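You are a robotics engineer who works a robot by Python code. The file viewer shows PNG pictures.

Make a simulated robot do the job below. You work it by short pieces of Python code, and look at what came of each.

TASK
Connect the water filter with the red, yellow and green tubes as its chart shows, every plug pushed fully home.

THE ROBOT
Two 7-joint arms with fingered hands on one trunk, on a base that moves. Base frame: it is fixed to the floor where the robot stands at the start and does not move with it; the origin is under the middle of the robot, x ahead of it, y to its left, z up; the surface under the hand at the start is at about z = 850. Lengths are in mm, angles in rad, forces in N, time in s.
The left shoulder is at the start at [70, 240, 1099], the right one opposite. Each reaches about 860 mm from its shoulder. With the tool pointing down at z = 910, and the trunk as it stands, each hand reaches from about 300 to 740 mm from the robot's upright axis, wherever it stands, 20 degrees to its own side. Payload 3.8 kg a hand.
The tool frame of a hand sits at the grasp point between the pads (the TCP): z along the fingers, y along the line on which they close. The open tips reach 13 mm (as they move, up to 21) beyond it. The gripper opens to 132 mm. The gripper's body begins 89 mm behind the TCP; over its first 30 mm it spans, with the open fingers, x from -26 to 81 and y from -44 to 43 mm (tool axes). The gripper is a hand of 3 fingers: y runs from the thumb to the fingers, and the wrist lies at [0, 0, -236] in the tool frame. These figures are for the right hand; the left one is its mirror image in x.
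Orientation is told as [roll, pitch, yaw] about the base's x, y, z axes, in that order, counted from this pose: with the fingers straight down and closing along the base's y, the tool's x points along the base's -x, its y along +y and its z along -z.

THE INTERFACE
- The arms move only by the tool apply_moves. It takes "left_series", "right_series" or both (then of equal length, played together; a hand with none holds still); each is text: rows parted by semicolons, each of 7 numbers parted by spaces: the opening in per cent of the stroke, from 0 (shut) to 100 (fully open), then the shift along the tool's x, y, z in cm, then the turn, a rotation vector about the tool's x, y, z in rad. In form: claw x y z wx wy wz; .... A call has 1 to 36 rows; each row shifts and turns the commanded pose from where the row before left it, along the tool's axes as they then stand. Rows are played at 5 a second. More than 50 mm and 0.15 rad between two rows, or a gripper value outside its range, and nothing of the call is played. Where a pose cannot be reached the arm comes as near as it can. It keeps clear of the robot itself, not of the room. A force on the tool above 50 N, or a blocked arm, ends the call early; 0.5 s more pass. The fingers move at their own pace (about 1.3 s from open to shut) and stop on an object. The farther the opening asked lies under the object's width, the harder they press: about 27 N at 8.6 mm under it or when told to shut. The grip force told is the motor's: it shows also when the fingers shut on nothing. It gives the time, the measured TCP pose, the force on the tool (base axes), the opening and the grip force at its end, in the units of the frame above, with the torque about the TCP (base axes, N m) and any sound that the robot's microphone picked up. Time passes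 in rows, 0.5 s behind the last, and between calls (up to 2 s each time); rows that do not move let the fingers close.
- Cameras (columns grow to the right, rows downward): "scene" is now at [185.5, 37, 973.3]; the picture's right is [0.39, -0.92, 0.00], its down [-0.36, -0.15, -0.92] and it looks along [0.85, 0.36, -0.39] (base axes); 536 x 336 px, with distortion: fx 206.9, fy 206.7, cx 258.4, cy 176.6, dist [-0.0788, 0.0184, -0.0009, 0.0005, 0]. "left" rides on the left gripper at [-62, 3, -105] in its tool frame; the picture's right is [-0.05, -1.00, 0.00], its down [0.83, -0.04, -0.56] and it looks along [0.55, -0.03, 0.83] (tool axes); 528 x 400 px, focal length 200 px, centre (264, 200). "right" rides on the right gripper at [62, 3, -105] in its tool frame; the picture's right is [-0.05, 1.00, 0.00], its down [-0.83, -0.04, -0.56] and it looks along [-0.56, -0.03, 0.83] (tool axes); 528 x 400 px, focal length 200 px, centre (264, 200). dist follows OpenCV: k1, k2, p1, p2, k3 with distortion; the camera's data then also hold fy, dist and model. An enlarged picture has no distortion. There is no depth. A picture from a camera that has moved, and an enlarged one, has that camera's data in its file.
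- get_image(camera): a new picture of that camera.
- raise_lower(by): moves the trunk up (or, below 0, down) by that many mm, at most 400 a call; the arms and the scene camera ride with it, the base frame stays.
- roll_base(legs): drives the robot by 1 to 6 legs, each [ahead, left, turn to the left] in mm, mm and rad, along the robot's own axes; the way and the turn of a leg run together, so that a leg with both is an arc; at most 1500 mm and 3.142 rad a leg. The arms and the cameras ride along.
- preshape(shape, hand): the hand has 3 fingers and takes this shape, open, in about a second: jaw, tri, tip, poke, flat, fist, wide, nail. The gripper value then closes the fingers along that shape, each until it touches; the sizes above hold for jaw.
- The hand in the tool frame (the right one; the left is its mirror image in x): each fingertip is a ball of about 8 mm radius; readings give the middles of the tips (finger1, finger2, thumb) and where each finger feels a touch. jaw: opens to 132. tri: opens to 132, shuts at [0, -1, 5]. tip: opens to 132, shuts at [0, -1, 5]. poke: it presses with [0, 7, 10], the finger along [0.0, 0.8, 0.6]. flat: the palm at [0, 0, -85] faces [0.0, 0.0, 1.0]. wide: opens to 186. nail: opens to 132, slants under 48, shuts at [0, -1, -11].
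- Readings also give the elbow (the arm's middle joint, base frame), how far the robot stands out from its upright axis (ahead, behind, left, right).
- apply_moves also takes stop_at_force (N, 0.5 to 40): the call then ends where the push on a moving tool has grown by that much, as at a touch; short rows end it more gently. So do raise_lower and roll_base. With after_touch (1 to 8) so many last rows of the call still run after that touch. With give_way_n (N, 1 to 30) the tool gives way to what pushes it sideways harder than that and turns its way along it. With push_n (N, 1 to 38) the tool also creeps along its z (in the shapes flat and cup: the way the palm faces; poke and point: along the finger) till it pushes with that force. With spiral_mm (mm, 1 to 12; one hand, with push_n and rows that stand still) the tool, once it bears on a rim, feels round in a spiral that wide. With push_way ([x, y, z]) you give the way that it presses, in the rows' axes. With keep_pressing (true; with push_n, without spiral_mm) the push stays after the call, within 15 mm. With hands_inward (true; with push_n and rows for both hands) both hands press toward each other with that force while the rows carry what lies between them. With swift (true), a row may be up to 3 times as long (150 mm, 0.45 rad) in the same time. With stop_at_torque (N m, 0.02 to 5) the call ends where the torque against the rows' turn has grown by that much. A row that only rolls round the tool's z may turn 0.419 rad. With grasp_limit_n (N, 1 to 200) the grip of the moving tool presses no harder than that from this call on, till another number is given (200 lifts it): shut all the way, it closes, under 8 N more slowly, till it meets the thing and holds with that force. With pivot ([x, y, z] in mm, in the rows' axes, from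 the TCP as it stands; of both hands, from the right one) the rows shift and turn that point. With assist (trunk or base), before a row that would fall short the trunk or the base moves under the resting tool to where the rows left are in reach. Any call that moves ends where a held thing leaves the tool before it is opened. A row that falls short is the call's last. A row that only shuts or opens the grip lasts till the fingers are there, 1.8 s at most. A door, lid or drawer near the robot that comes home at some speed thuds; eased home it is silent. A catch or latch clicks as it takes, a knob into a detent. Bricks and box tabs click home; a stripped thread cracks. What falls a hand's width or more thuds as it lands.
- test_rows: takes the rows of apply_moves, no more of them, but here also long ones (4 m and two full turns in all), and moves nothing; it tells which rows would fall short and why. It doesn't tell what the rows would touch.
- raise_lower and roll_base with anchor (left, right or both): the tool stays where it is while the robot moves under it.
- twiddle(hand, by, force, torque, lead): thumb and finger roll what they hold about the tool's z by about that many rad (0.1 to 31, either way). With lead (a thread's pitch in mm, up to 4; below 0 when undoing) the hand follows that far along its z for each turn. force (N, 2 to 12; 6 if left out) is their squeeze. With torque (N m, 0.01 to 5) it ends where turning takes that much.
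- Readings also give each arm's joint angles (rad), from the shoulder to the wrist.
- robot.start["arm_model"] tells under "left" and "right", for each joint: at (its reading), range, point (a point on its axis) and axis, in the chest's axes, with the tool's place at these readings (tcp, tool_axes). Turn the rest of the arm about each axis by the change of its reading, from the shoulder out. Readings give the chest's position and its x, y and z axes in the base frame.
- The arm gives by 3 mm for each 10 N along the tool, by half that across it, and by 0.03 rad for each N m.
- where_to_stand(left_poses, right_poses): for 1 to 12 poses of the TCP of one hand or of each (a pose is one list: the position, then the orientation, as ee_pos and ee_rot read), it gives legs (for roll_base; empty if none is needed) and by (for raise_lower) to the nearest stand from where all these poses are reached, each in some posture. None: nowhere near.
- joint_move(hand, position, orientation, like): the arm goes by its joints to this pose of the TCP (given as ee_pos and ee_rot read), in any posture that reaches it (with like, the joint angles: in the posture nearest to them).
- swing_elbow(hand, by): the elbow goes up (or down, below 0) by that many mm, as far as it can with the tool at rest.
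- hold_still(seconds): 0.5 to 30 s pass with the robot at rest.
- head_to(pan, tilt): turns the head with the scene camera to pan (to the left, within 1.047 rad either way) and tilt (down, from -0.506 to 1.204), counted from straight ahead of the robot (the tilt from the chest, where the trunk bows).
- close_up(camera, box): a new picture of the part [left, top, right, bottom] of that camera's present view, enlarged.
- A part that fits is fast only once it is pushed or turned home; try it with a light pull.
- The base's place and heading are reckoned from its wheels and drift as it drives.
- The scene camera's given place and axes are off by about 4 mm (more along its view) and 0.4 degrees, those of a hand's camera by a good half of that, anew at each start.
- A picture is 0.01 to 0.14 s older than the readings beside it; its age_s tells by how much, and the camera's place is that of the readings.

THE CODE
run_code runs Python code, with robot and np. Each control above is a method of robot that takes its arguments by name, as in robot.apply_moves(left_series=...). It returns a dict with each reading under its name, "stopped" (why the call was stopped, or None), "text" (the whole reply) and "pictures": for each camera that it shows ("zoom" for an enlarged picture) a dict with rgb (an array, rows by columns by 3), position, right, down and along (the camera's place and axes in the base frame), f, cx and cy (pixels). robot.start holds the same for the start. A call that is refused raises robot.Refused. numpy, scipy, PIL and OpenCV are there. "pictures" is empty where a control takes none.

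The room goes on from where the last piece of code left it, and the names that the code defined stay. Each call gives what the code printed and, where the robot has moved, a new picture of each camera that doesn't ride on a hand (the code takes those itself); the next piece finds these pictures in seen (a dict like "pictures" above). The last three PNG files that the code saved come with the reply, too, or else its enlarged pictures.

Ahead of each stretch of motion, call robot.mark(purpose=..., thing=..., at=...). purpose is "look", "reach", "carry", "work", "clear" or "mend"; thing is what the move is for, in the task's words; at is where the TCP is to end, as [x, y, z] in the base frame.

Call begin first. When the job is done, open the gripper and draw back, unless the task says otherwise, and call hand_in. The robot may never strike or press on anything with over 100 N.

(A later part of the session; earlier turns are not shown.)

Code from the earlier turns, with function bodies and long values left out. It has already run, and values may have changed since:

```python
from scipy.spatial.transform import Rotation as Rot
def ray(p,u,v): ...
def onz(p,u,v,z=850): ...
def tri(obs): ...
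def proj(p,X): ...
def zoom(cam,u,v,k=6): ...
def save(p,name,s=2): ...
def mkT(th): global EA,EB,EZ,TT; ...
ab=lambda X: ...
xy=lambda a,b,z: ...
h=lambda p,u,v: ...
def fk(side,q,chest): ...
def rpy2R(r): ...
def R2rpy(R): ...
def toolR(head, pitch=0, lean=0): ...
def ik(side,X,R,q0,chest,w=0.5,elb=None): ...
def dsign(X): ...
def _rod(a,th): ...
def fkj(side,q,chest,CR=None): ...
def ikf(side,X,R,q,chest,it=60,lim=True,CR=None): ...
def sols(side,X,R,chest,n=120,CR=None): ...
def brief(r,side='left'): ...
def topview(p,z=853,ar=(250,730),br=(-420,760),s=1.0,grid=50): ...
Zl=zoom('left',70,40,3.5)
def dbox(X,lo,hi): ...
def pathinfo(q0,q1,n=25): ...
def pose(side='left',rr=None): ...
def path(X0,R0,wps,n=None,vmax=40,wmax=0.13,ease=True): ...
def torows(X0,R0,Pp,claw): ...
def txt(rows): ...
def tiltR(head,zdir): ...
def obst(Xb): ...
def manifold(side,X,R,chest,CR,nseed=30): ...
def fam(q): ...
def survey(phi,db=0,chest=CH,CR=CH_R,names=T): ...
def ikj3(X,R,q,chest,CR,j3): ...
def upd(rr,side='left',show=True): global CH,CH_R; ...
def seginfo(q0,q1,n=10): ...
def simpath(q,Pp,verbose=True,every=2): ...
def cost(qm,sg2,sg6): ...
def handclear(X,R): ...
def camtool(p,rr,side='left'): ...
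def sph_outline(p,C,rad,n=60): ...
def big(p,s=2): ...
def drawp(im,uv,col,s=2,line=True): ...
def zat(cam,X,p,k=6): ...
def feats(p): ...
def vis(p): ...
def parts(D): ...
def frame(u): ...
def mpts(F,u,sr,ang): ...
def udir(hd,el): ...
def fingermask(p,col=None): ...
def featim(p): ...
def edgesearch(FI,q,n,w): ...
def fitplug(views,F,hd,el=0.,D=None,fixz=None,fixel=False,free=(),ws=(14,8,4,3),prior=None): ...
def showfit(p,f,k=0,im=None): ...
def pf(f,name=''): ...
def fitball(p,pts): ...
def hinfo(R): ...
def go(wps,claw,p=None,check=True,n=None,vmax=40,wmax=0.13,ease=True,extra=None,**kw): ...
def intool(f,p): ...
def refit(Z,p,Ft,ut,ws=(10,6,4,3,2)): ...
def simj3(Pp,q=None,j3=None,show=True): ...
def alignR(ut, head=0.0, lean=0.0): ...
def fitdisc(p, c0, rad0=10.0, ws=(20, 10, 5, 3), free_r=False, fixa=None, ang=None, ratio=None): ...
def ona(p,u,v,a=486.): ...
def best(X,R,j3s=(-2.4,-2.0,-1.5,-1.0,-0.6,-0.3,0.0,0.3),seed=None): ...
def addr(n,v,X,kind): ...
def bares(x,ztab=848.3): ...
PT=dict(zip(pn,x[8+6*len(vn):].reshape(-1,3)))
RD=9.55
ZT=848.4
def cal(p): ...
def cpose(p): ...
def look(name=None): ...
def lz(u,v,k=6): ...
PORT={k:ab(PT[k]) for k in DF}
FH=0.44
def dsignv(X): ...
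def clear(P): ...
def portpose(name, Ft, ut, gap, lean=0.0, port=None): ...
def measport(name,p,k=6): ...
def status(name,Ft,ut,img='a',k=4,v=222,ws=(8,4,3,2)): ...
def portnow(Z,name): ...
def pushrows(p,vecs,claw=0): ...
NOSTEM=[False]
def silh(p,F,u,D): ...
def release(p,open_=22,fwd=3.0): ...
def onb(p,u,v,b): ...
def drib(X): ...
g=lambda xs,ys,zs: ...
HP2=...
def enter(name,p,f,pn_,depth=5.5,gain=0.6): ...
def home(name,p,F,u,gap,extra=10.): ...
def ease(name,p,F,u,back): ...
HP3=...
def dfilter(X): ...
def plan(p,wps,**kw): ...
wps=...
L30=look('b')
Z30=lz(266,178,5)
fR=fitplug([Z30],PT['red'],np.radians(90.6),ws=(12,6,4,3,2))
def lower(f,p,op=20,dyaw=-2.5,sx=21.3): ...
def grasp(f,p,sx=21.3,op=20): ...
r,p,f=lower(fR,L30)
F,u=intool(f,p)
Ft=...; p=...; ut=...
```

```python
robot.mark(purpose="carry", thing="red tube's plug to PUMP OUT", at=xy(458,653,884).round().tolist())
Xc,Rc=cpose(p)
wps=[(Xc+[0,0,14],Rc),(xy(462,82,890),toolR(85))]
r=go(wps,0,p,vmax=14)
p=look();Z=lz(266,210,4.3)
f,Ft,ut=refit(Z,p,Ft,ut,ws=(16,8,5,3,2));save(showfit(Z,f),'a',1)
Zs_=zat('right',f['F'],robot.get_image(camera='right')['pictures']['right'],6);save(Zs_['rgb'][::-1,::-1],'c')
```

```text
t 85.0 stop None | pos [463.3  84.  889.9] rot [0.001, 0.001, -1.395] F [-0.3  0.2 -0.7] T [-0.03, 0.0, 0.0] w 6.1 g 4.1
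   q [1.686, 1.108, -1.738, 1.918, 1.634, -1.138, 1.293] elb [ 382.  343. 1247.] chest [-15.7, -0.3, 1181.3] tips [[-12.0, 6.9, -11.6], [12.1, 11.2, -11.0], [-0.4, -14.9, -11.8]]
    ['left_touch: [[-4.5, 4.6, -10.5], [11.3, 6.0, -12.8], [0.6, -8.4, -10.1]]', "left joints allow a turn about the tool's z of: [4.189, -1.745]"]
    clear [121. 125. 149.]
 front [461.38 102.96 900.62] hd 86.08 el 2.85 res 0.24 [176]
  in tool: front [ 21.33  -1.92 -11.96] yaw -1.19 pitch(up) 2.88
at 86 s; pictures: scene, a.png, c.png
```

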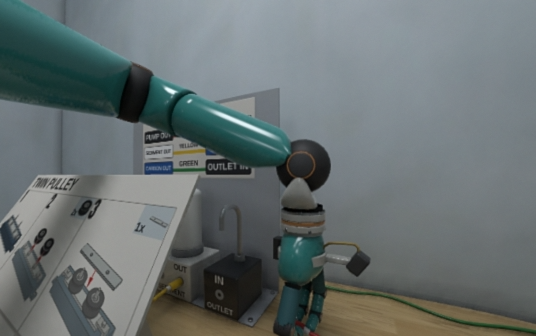

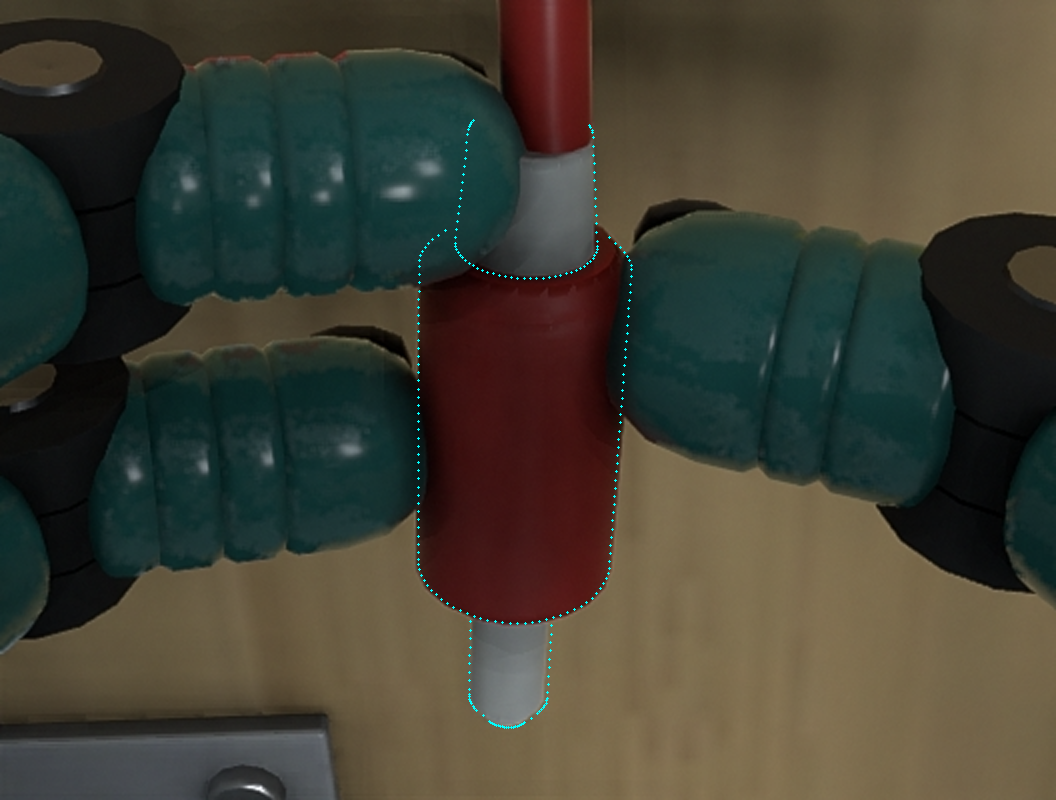

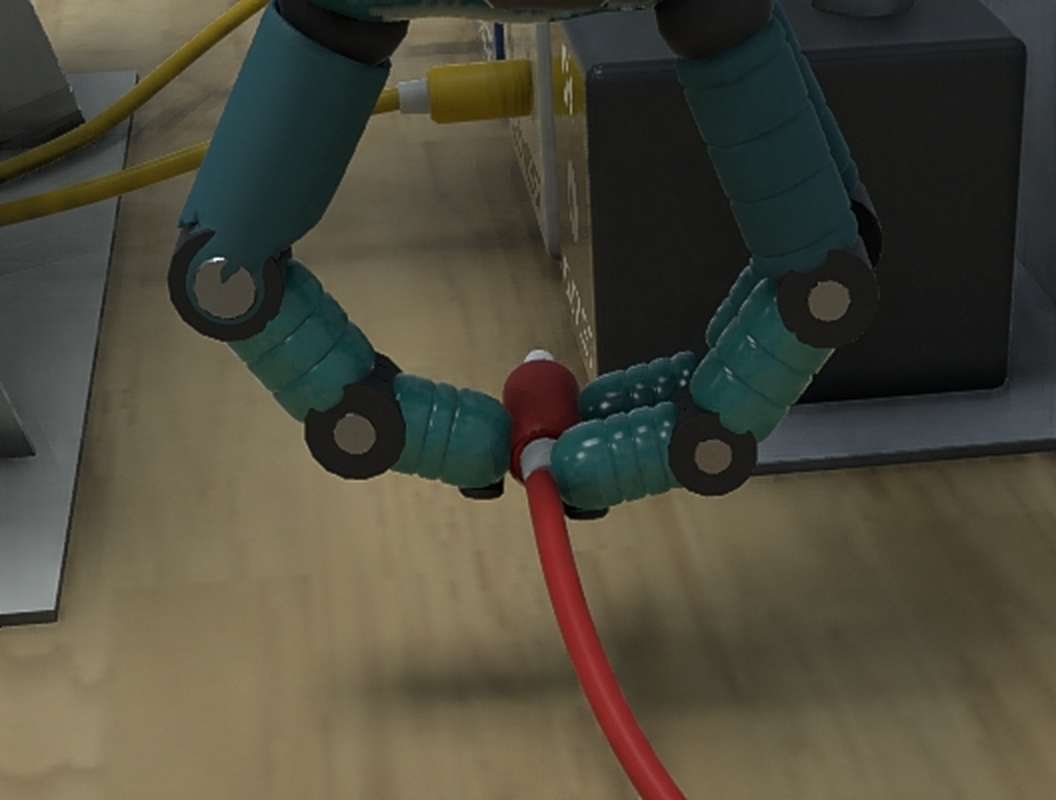

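```python
Zlc=cal(Zl);d_=ab(onz(*h(Zlc,106,368),892.6))-ab(onz(*h(Zlc,422,266),892.6));print('pump - carbin',d_);PORT['pump']=PORT['carbin']+[d_[0],d_[1],0]
Fe=Ft+[0,-0.8,0];ue=np.array([1,-0.05,-0.05]);ue/=np.linalg.norm(ue)
Xs,Rs=portpose('pump',Fe,ue,14.3+11);print(ab(Xs),hinfo(Rs))
wps=[(xy(422,150,916),toolR(80)),(xy(412,260,922),toolR(72)),(xy(414,450,922),toolR(62)),(xy(420,600,918),toolR(42)),(xy(428,645,902),toolR(14)),(Xs,Rs)]
q,mc=plan(p,wps,vmax=40,wmax=0.128)
assert mc.min()>55
r=go(wps,0,p,vmax=40,wmax=0.128,grasp_limit_n=5)
L32,Z32,f32,Ft,ut=status('pump',Fe,ue,k=3.5,v=225,ws=(14,8,4,3,2));pn_=portnow(Z32,'pump')
save(L32,'b');save(zoom('right',285,262,4)['rgb'][::-1,::-1],'c')
```

```text
pump - carbin [-0.345 96.997  0.   ]
[432.545 647.686 881.597] head -2.42 pitch -2.86 lean(y up) 0.07
23 rows; rib 25.0 filter [94. 83. 61. 37. 22. 17. 30. 31. 24. 24. 30. 30. 24. 23. 27. 25. 23. 20. 19. 21. 24. 20. 19.]
sim: end q [ 1.07  1.83 -1.74  1.11  2.24 -1.08 -2.03] err 0.0 clear [123.  75.  90.] hand 61 margin 0.28
t 93.6 stop None | pos [435.4 649.  883.1] rot [0.0, -0.043, -2.917] F [ 0.8 -0.6  0.3] T [0.02, -0.03, -0.01] w 5.9 g 4.0
   q [1.358, 1.813, -2.065, 1.089, 2.297, -1.059, -2.068] elb [ 224.  510. 1257.] chest [-14.9, -0.6, 1182.3] tips [[-11.8, 6.3, -9.6], [12.1, 11.2, -11.0], [-0.1, -15.5, -10.8]]
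    ['left_touch: [[-4.7, 4.8, -10.1], [11.2, 5.2, -11.9], [0.6, -8.9, -9.9]]', "left joints allow a turn about the tool's z of: [0.873, -5.061]"]
    clear [175.  79. 158.]
 front [456.75 649.96 890.59] hd -0.15 el 1.91 res 0.15 [165]
  in tool: front [ 22.22  -2.49 -11.15] yaw -2.34 pitch(up) 4.46
  gap body-face 23.09 | tip: past face -8.79, left 0.30, up -1.41 | tool [434.  648.4 880.4]
  port now [478.41 650.15 892.15] 0.07 84
at 94 s; pictures: scene, a.png, b.png, c.png
```

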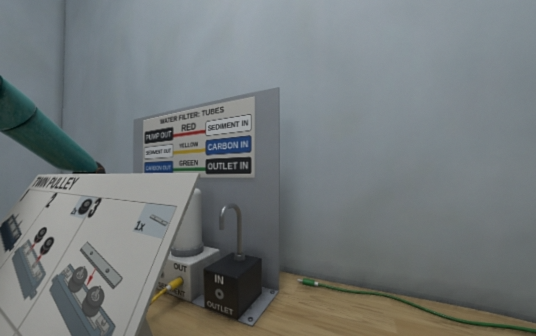

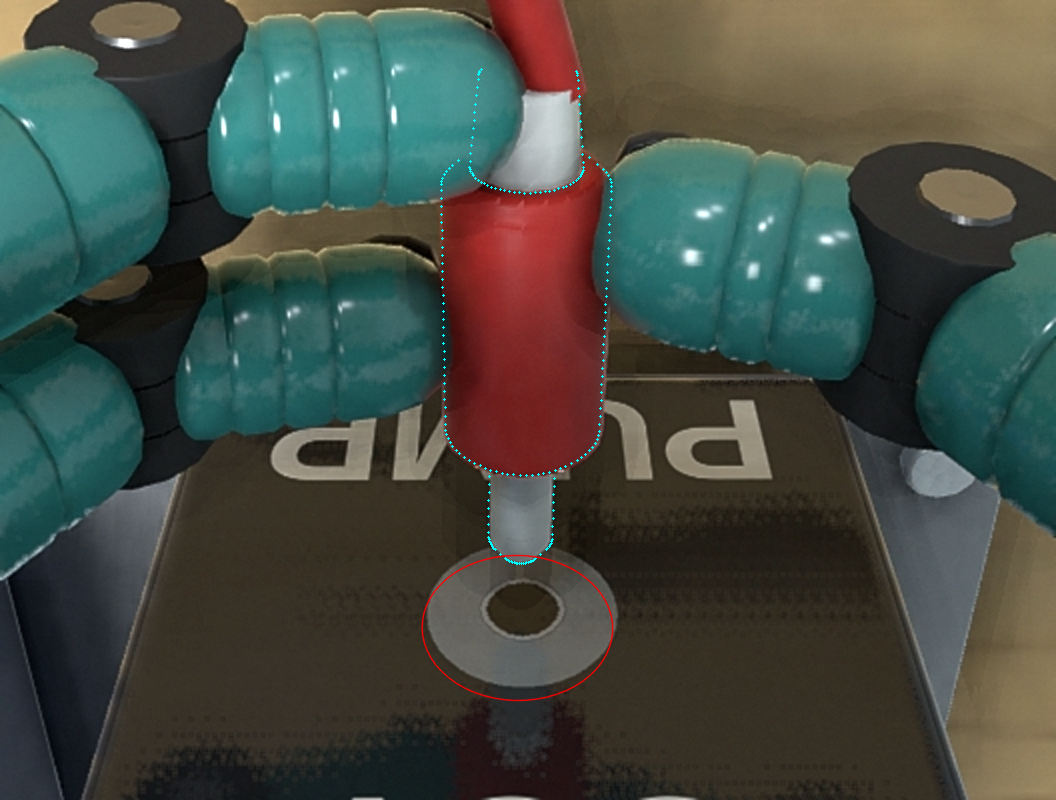

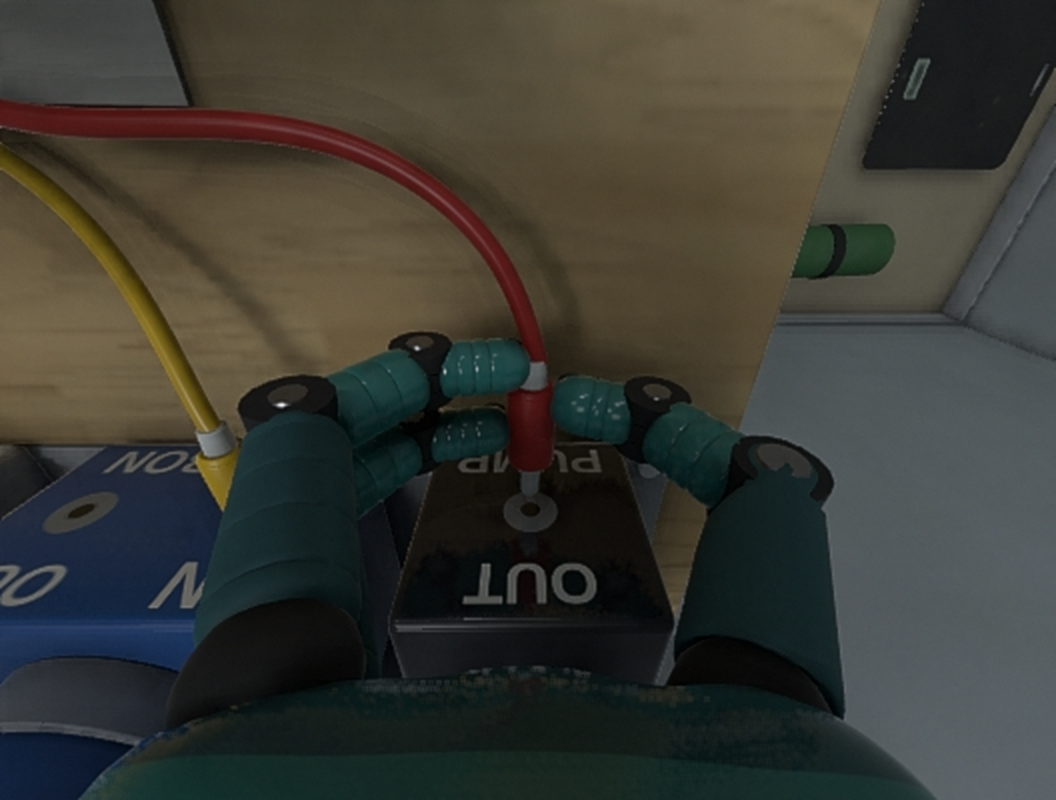

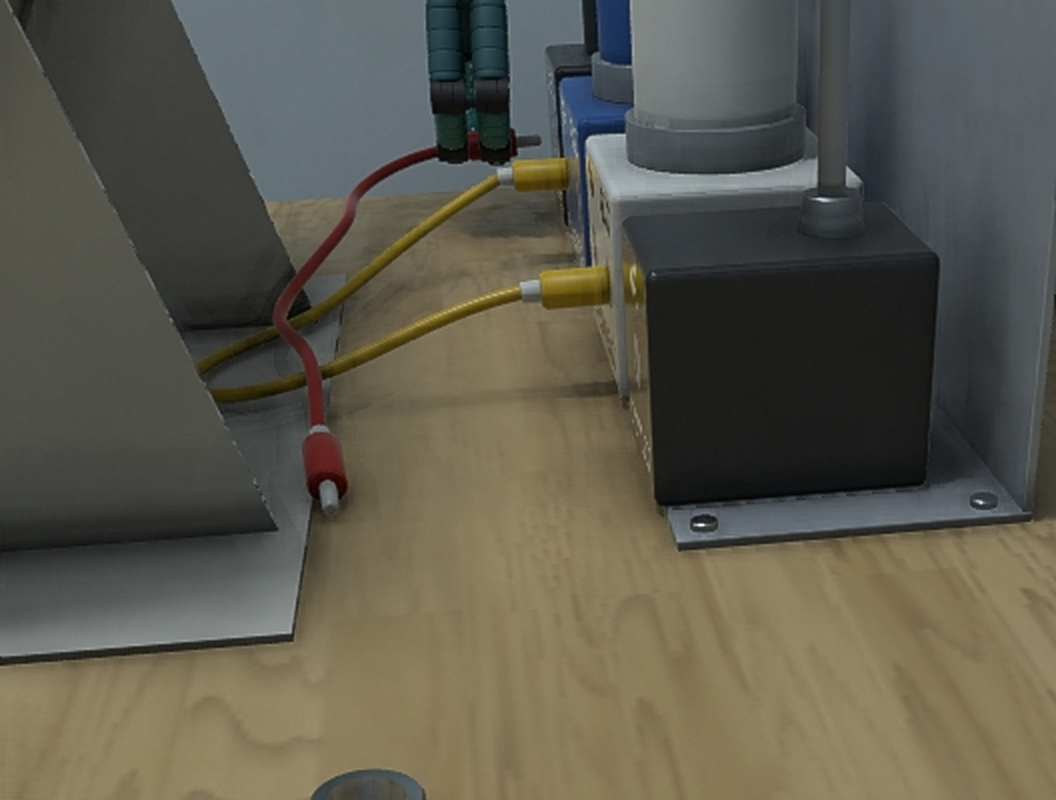

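```python
def home(name,p,F,u,gap,extra=8.5,pitch_to=1.5):
    Xc,Rc=cpose(p);n=int(np.ceil((gap+extra)/2.6));st=(gap+extra)/n;nn=udir(np.radians(FH),0)
    dp=max(0,np.radians(pitch_to)-np.arcsin(Rc[2,0]));piv=F-18*u;P0=Xc+Rc@piv;Pp=[]
    for i in range(1,n+1):
        R=Rc@Rot.from_rotvec([0,dp*min(1,i/(n-2)),0]).as_matrix();Pp.append((P0+i*st*nn-R@piv,R))
    r=upd(robot.apply_moves(left_series=txt(torows(Xc,Rc,Pp,0)),stop_at_force=20,grasp_limit_n=14))
    NOSTEM[0]=True;out=status(name,F,u);NOSTEM[0]=False;print(hinfo(cpose(out[0])[1]))
    return (r,)+out
p,f,F,u,gap,slip,r=enter('pump',L32,f32,pn_,gain=0.5)
if gap<11 and slip<2.5:
    robot.mark(purpose="work", thing="push the red plug home in PUMP OUT", at=xy(457,649,884).round().tolist())
    r,p,Z,f,F,u=home('pump',p,F,u,gap)
    save(zoom('right',279,280,6)['rgb'][::-1,::-1][50:300,100:430],'c',3.2)
```

```text
enter: stop None F [-3.2  0.8 -0.4]
 front [468.4  649.82 892.65] hd 0.93 el 1.97 res 0.18 [122]
  in tool: front [ 22.36  -2.83 -10.8 ] yaw -2.78 pitch(up) 5.66
  gap body-face 10.01 | tip: past face 4.29, left -0.13, up 1.00 | tool [445.3 647.7 883.3]
t 97.4 stop None | pos [458.6 650.  885. ] rot [0.0, 0.02, -2.908] F [-13.7  -0.8   0.2] T [0.0, -0.1, 0.02] w 4.3 g 13.5
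   q [1.33, 1.782, -2.033, 1.04, 2.344, -1.025, -2.084] elb [ 228.  509. 1251.] chest [-16.8, 0.4, 1181.2] tips [[-12.0, 6.8, -11.1], [12.1, 11.1, -9.9], [-0.2, -14.3, -11.4]]
    ['left_touch: [[-5.6, 5.2, -11.5], [11.7, 5.8, -10.6], [-0.2, -7.7, -11.5]]', "left joints allow a turn about the tool's z of: [0.873, -5.061]", 'heard: snap']
    clear [166.  79. 149.]
 front [478.96 650.16 894.41] hd -0.00 el 2.85 res 0.26 [106]
  in tool: front [ 21.58  -1.94 -10.08] yaw -1.85 pitch(up) 1.75
  gap body-face -0.55 | tip: past face 14.84, left -0.10, up 2.97 | tool [457.5 648.9 883.9]
head -1.85 pitch 1.09 lean(y up) -0.15
at 97 s; pictures: scene, a.png, c.png
```

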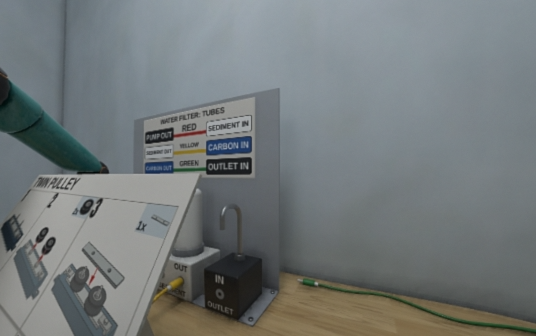

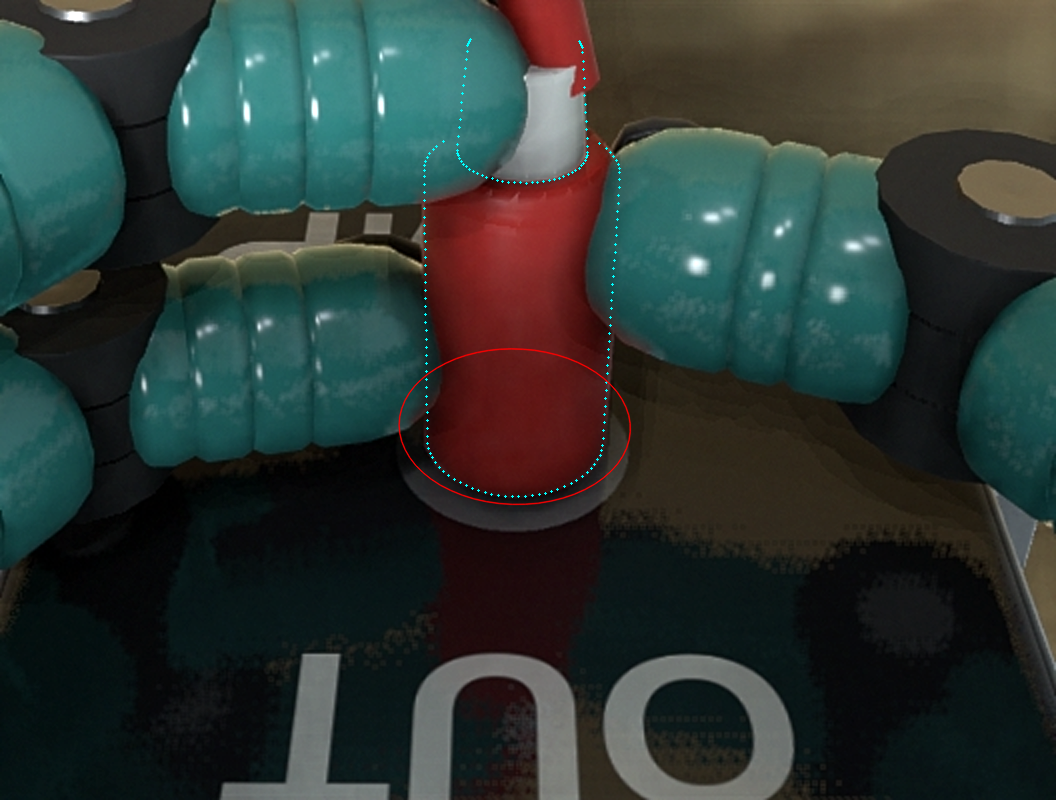

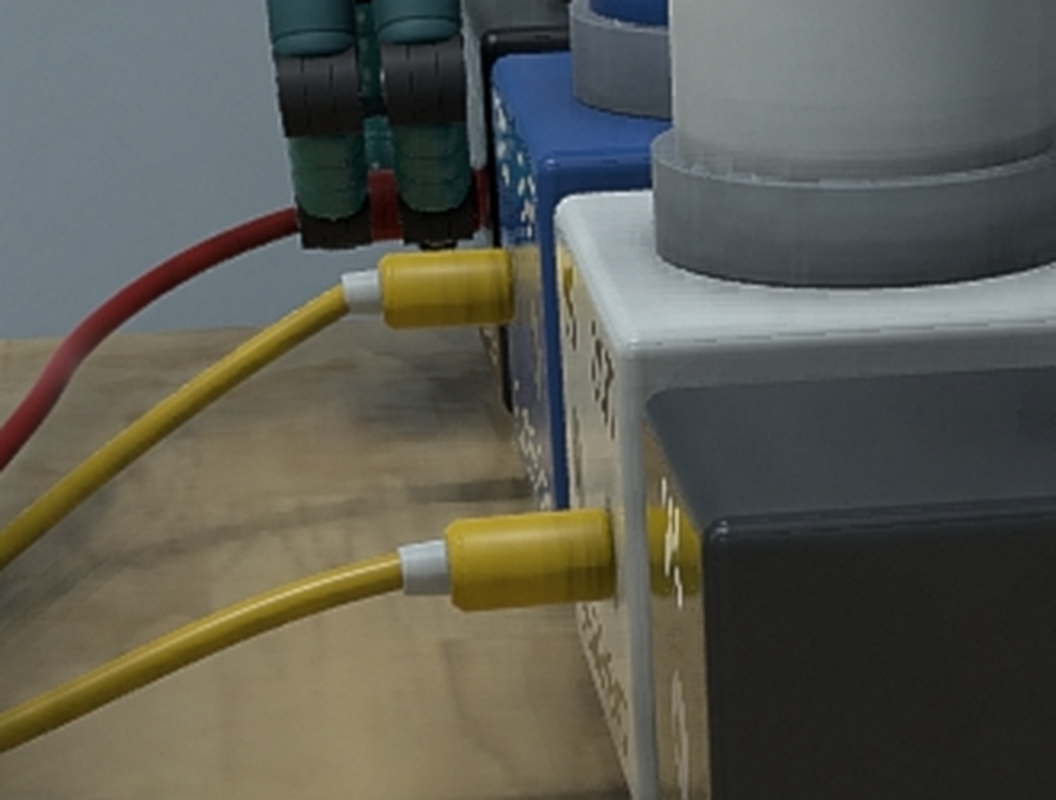

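```python
robot.mark(purpose="work", thing="light pull on the red plug in PUMP OUT", at=xy(456,649,884).round().tolist())
p,Z,f,F,u=ease('pump',p,F,u,10)
def seat(name,p,img='a'):
    uu,vv=proj(p,xy(*PORT[name])-12*EA);Z=lz(uu,vv,5);NOSTEM[0]=True
    f=fitplug([Z],xy(*PORT[name]),np.radians(FH),0.,ws=(14,8,4,3,2));NOSTEM[0]=False
    an=np.radians(np.arange(-5,186,3));x,e,n,uv=fitdisc(Z,ab(f['F']),RD,ws=(8,5,3,2),ang=an);pf(f,name)
    # gap from the offset between plug front and disc centre across the line of sight (plug taken as on the port's axis)
    o=ab(Z['position']);Fp=ab(f['F']);D_=x[:3];Dn=o+(D_-o)*(Fp[2]-o[2])/(D_[2]-o[2]);print('  disc',D_.round(2),'res',round(e,2),n,'-> gap %.2f'%(Dn[0]-Fp[0]))
    im=np.clip(showfit(Z,f)*1.4,0,255).astype(np.uint8);drawp(im,uv,(255,0,0));save(im,img,1)
if abs((xy(*PORT['pump'])-f['F'])@EA)<2:
    robot.mark(purpose="clear", thing="red plug in PUMP OUT", at=xy(440,645,920).round().tolist())
    r=release(p,fwd=1.0);p=look('b');seat('pump',p)
    ZA=zoom('right',290,258,4);save(ZA['rgb'][::-1,::-1],'c')
```

```text
pull F [ 1.7  2.4 -0.5] []
 front [478.79 650.58 893.26] hd 0.83 el 3.21 res 0.24 [108]
  in tool: front [22.52 -2.57 -9.8 ] yaw -2.71 pitch(up) 1.77
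  gap body-face -0.38 | tip: past face 14.67, left 0.52, up 1.91 | tool [456.4 648.8 882.9]
pump front [478.78 649.97 894.83] hd 1.43 el 2.85 res 0.45 [206]
  disc [479.82 650.08 893.66] res 0.13 64 -> gap -0.12
at 99 s; pictures: scene, b.png, a.png, c.png
```

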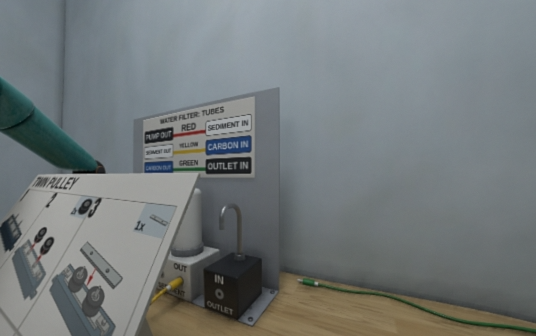

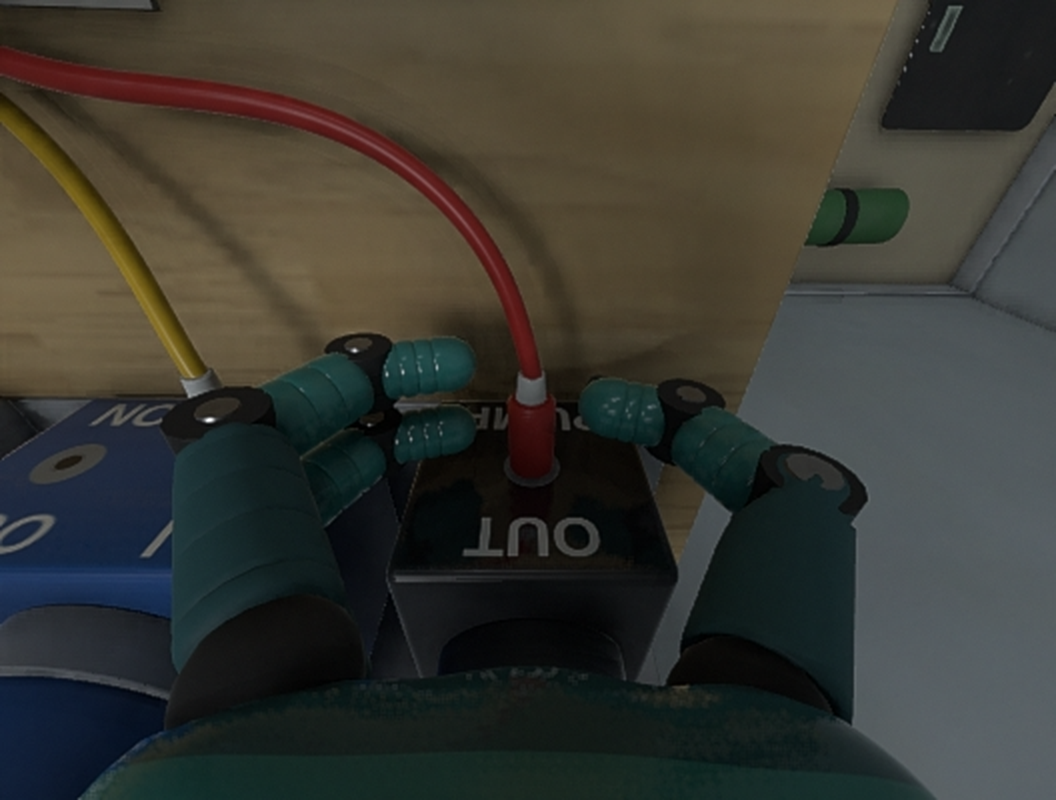

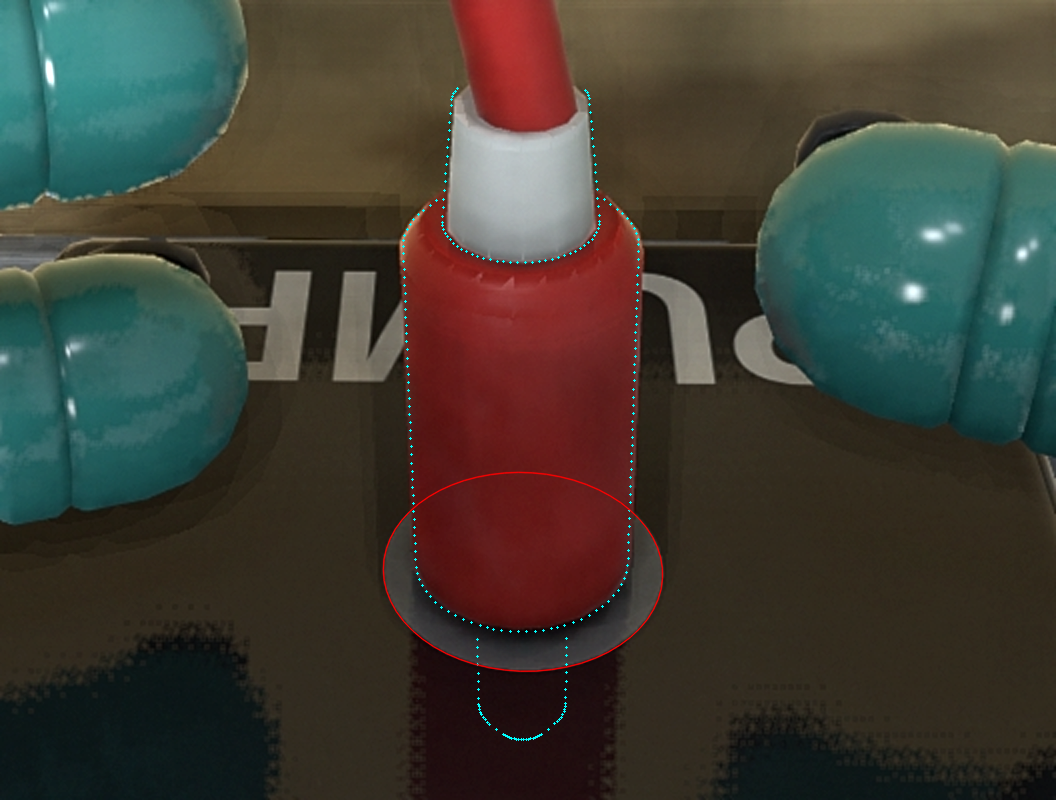

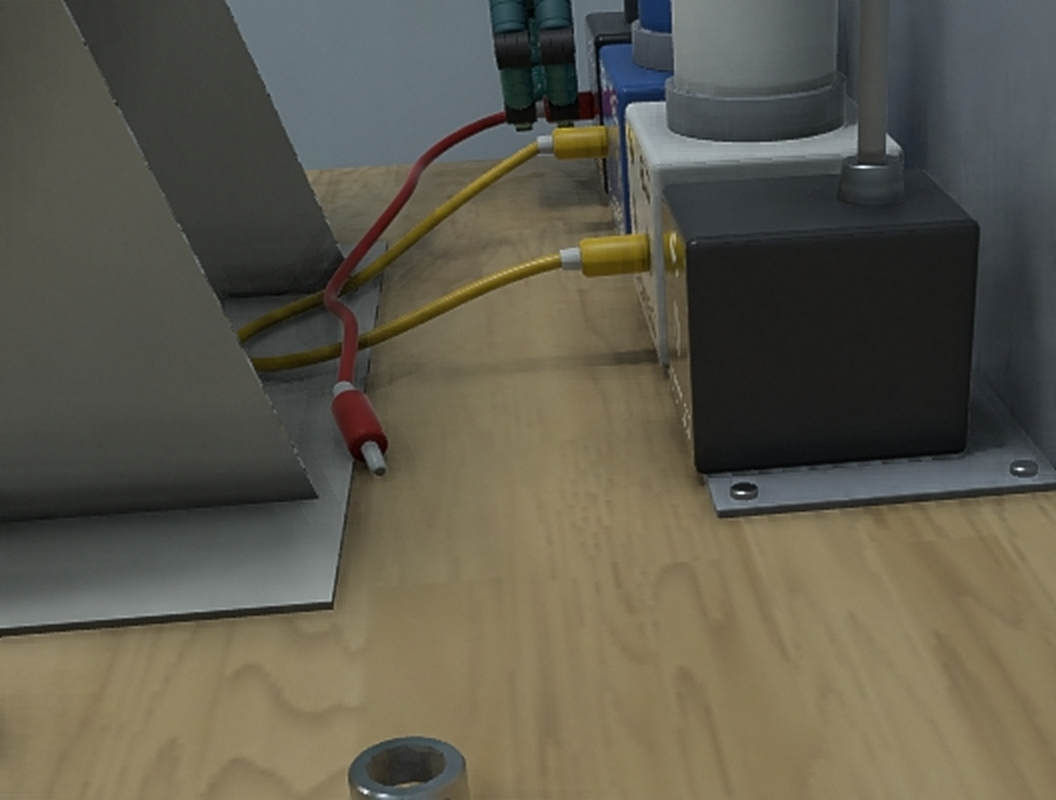

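```python
robot.mark(purpose="reach", thing="right plug of the red tube", at=xy(385,255,850).round().tolist())
wps=[(xy(441,646,917),cpose(p)[1]),(xy(422,520,932),toolR(-15)),(xy(412,380,925),toolR(-50)),(xy(392,280,905),toolR(-80,0,-3))]
q,mc=plan(p,wps,vmax=36,wmax=0.128)
assert mc.min()>55
r=go(wps,lambda n:np.linspace(22,32,n),p,vmax=36,wmax=0.128)
L34=look('b');p=L34
ZA=zoom('right',312,255,6);save(ZA['rgb'][::-1,::-1],'c')
save(topview(L34,z=855,ar=(280,490),br=(130,400),s=3.5,grid=20),'a',1)
```

```text
18 rows; rib 31.0 filter [12. 18. 21. 34. 37. 31. 38. 33. 37. 38. 36. 31. 26. 28. 25. 25. 25. 26.]
sim: end q [ 1.8   1.75 -2.02  2.23  1.63 -1.08 -1.96] err 0.1 clear [185.  74.  82.] hand 46 margin 0.29
t 103.5 stop None | pos [393.5 282.3 905.5] rot [0.052, -0.002, 2.014] F [ 0.  -0.2 -0.3] T [-0.02, 0.02, -0.04] w 40.5 g 0.1
   q [1.534, 1.756, -1.74, 2.225, 1.627, -1.131, -1.962] elb [ 242.  498. 1272.] chest [-16.5, 0.5, 1182.8] tips [[-11.8, 29.6, -11.7], [11.6, 29.0, -9.8], [-1.0, -30.0, -11.7]]
    ["left joints allow a turn about the tool's z of: [1.047, -4.887]"]
    clear [176.  73.  83.]
at 103 s; pictures: scene, b.png, c.png, a.png
```

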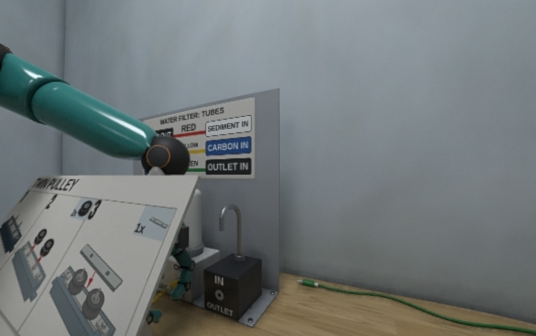

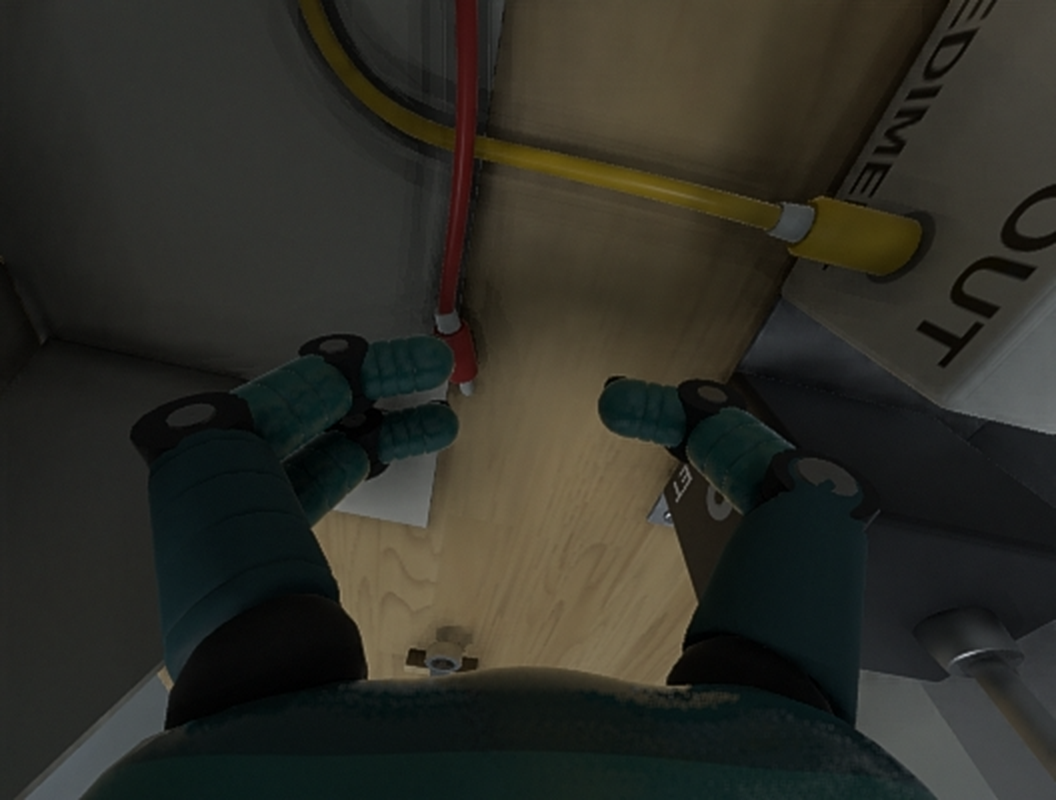

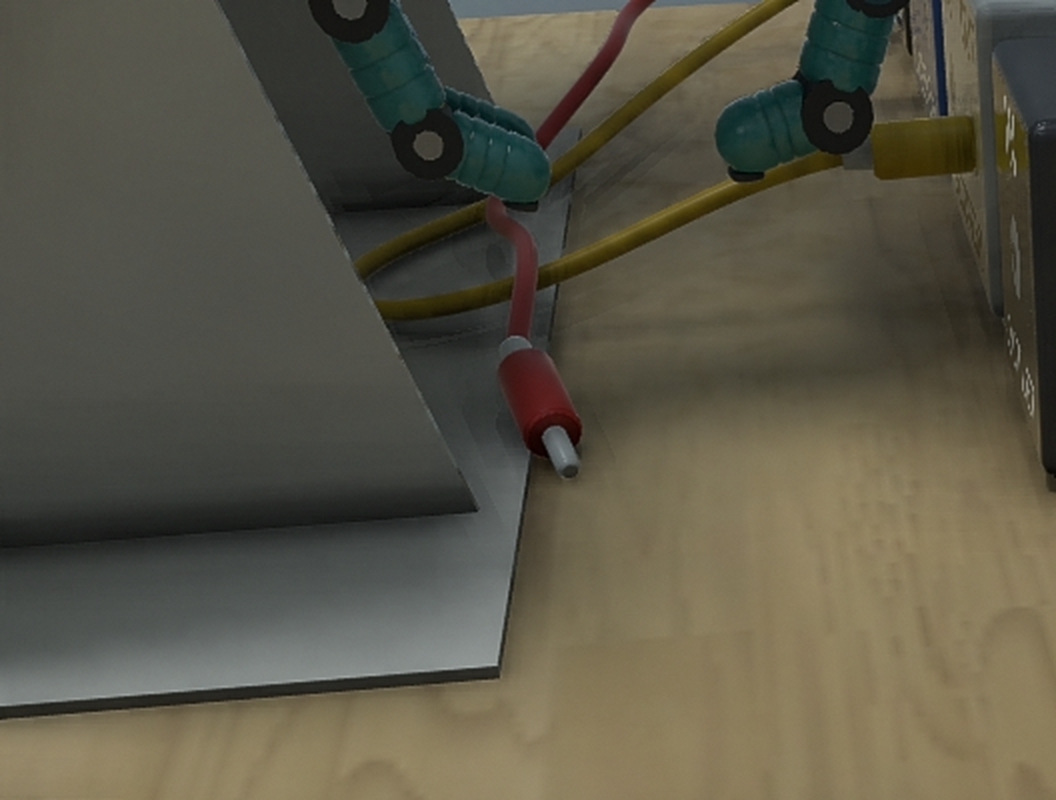

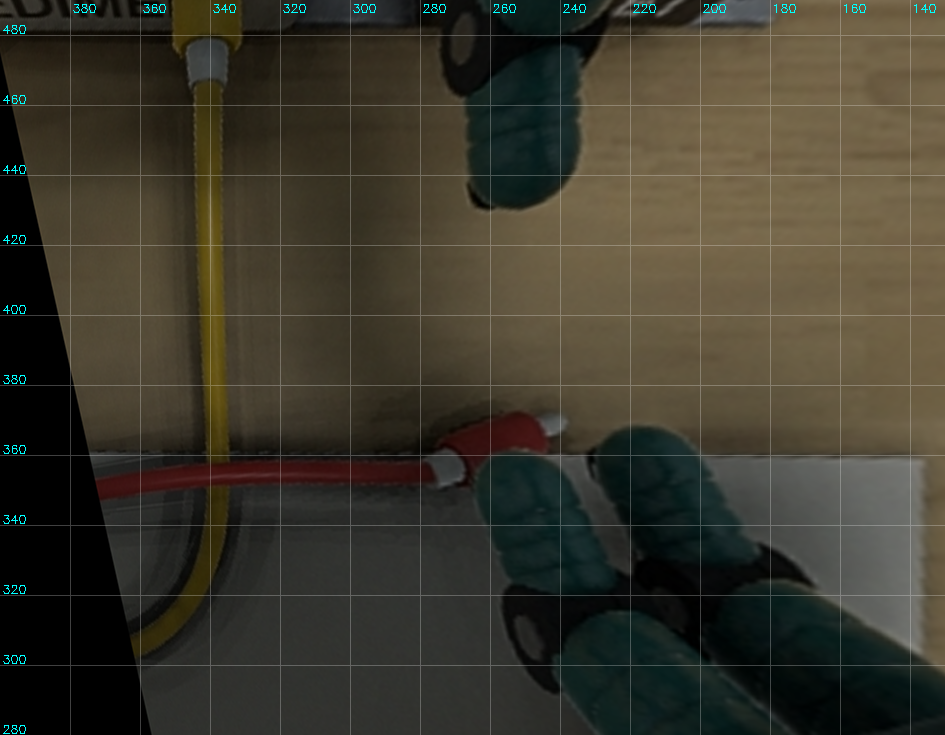

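```python
Z34=lz(228,176,6)
# offset of the right camera from the seated yellow plug
NOSTEM[0]=True
Zy_=zat('right',xy(465,343,892.6),robot.get_image(camera='right')['pictures']['right'],6)
print('yellow collar end seen/predicted',proj(Zy_,xy(481.2-35.9,342.8,892.3)))
NOSTEM[0]=False
ZAc=dict(ZA)
e1=(1056-477)/2,(800-511)/2;print('ribR tip',proj(ZA,xy(349.2,212.5,851)),e1,'plate corner',proj(ZA,xy(358.7,130.6,850)),((1056-499)/2,(800-667)/2))
o1=np.array(e1)-proj(ZA,xy(349.2,212.5,851));o2=np.array([(1056-499)/2,(800-667)/2])-proj(ZA,xy(358.7,130.6,850));print(o1,o2)
ZAc['cx']=ZA['cx']+o1[0];ZAc['cy']=ZA['cy']+o1[1]
tp,e=tri([h(L34,467,391),(ZAc,(1056-570)/2,(800-472)/2)]);cb,e2=tri([h(L34,446,316),(ZAc,(1056-515)/2,(800-347)/2)]);print(ab(tp),e,ab(cb),e2,np.linalg.norm(tp-cb))
d=ab(tp-cb);hd=np.arctan2(d[1],d[0]);el=np.arcsin(d[2]/np.linalg.norm(d));print(np.degrees([hd,el]))
fA=fitplug([Z34],tp-14.3*udir(hd,el),hd,el,ws=(14,8,5,3,2));pf(fA,'mono');save(np.clip(showfit(Z34,fA)*1.5,0,255).astype(np.uint8),'a',1)
fA2=fitplug([Z34,ZAc],fA['F'],fA['hd'],fA['el'],ws=(5,3,2));pf(fA2,'both');save(showfit(ZAc,fA2)[::-1,::-1][250:550,380:700],'b',2.5)
print('collar end',ab(fA2['F']-35.9*fA2['u']),'tip',ab(fA2['F']+14.3*fA2['u']))
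```

```text
yellow collar end seen/predicted [300.118 197.187]
ribR tip [301.799 143.902] (289.5, 144.5) plate corner [293.544  63.918] (278.5, 66.5)
[-12.299   0.598] [-15.044   2.582]
[369.161 236.698 849.238] [0.079 0.079] [356.701 279.947 865.662] [0.687 0.687] 47.91122783854963
[-73.928 -20.047]
mono front [366.46 249.74 854.96] hd -73.54 el -17.75 res 0.33 [205]
both front [366.33 248.91 853.62] hd -73.33 el -17.31 res 0.30 [205, 182]
collar end [356.499 281.744 864.303] tip [370.245 235.829 849.37 ]
at 103 s; pictures: a.png, b.png
```

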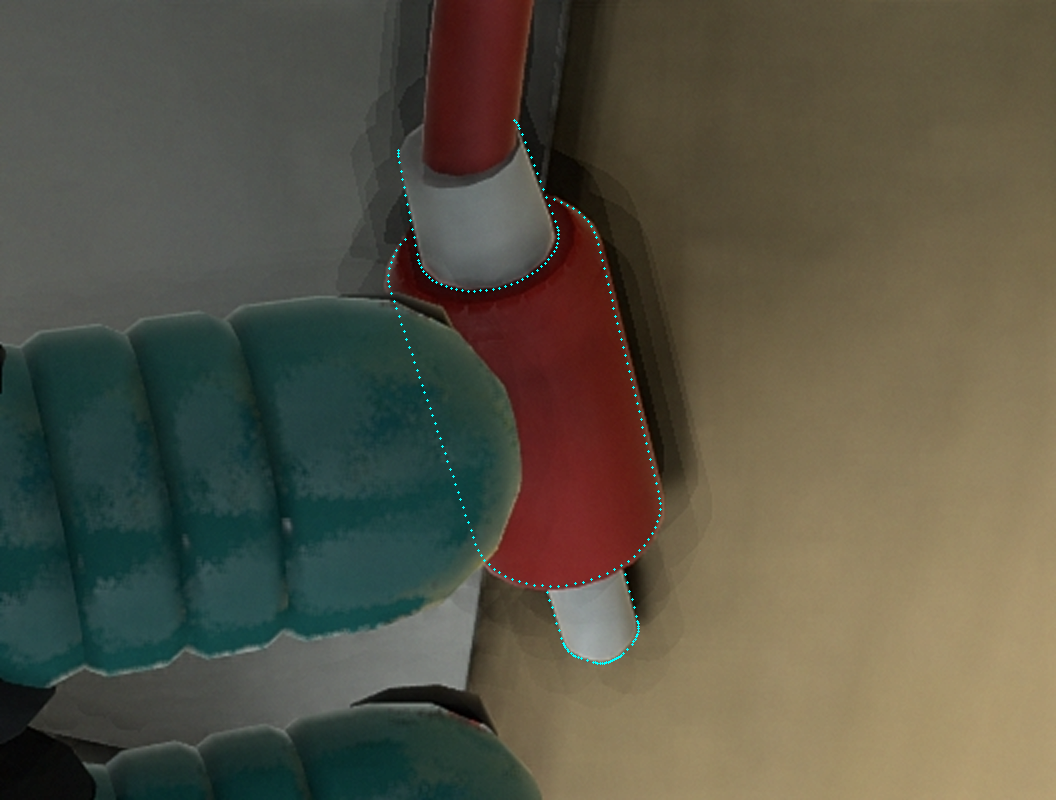

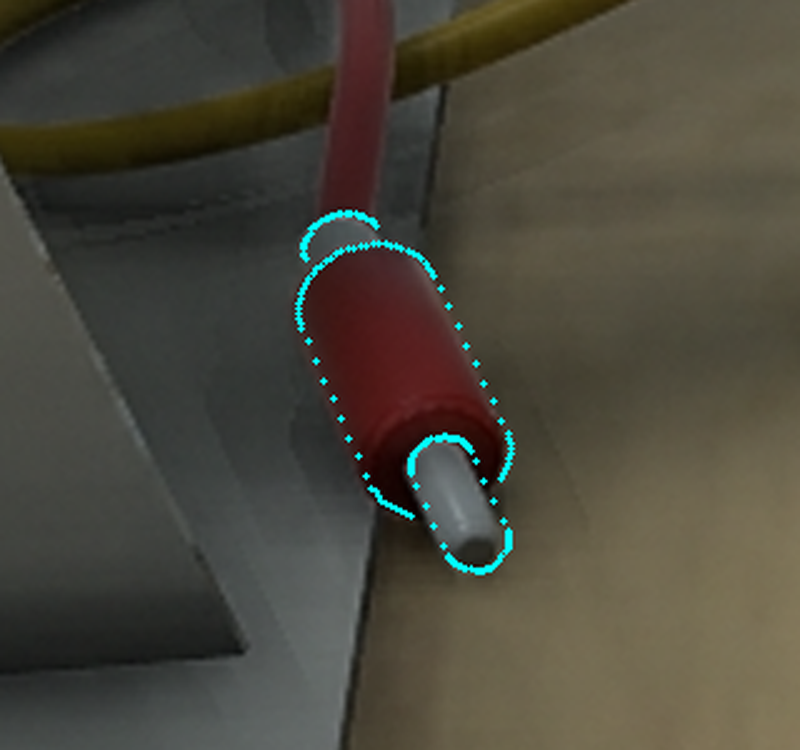

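```python
HP2=np.vstack([g(np.linspace(-81,-52,8),np.linspace(-10,16,6),(-92,-120)),g(np.linspace(-52,-28,6),(-5,5),(-105,)),g(np.linspace(-28,28,12),(-44,44),(-88,-105,-120)),g((-28,28),np.linspace(-44,44,16),(-88,-105,-120)),
   g(np.linspace(-22,22,10),(62,),(-40,-55)),g(np.linspace(-22,22,10),(50,),(-10,-20,-70)),g((22,),np.linspace(15,50,8),(-5,-15)),g((22,),np.linspace(40,62,5),(-30,-45,-60,-75)),g((-10,0,10),(-62,),(-40,-55))])
Pg=fA['F']-21.3*fA['u'];Pg[2]+=0.2;print(ab(Pg))
for hd,pt,ln in((-84,-15,-4),(-84,-15,-6),(-80,-15,-4),(-88,-15,-4),(-84,-10,-4)):
    R=toolR(hd,pt,ln);X=Pg-R@[0,-1.2,-9.3];print(hinfo(R),'TCP',ab(X).round(1),'rib',drib(X+HP2@R.T).min().round(),'wrist',ab(X-236*R[:,2]).round(),'nail z',(X+R@[16.5,22,-1.7])[2].round(1),'thumb knuckle z',(X+R@[10,-45,-3])[2].round(1))
    for j3 in(-1.74,-2.3):simj3([(X,R)],j3=j3)
```

```text
[360.717 269.192 861.657]
head -85.07 pitch -14.96 lean(y up) 4.00 TCP [358.7 271.4 852.8] rib 2.0 wrist [ 381.  212. 1080.] nail z 851.7 thumb knuckle z 849.9
sim: end q [ 1.42  1.49 -1.74  2.28  1.39 -1.31 -1.67] err 0.0 clear [119.  39.  70.] hand 80 margin 0.24
sim: end q [ 1.87  1.39 -2.3   2.26  1.44 -1.07 -1.63] err 0.0 clear [162.  49.  70.] hand 80 margin 0.25
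head -85.60 pitch -14.92 lean(y up) 6.00 TCP [358.3 271.4 852.8] rib 2.0 wrist [ 388.  213. 1080.] nail z 852.5 thumb knuckle z 848.5
sim: end q [ 1.42  1.49 -1.74  2.25  1.44 -1.32 -1.71] err 0.0 clear [119.  43.  76.] hand 82 margin 0.27
sim: end q [ 1.87  1.38 -2.3   2.24  1.5  -1.07 -1.69] err 0.0 clear [162.  55.  76.] hand 82 margin 0.27
head -81.07 pitch -14.96 lean(y up) 4.00 TCP [358.5 271.2 852.8] rib 2.0 wrist [ 385.  214. 1080.] nail z 851.7 thumb knuckle z 849.9
sim: end q [ 1.42  1.49 -1.74  2.26  1.42 -1.31 -1.63] err 0.0 clear [120.  41.  73.] hand 80 margin 0.25
sim: end q [ 1.87  1.39 -2.3   2.25  1.47 -1.06 -1.59] err 0.0 clear [162.  52.  73.] hand 80 margin 0.26
head -89.07 pitch -14.96 lean(y up) 4.00 TCP [358.8 271.5 852.8] rib 0.0 wrist [ 377.  211. 1080.] nail z 851.7 thumb knuckle z 849.9
sim: end q [ 1.42  1.49 -1.74  2.29  1.37 -1.32 -1.72] err 0.0 clear [119.  36.  66.] hand 80 margin 0.22
sim: end q [ 1.87  1.39 -2.3   2.28  1.41 -1.07 -1.67] err 0.0 clear [162.  46.  66.] hand 80 margin 0.24
head -84.70 pitch -9.98 lean(y up) 4.00 TCP [358.7 270.6 852.6] rib 7.0 wrist [ 379.  232. 1084.] nail z 853.0 thumb knuckle z 850.7
sim: end q [ 1.41  1.56 -1.74  2.29  1.4  -1.22 -1.73] err 0.0 clear [129.  35.  66.] hand 80 margin 0.23
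sim: end q [ 1.87  1.47 -2.3   2.27  1.44 -1.01 -1.7 ] err 0.0 clear [166.  45.  66.] hand 80 margin 0.24
at 103 s; pictures: none, as the robot has not moved
```

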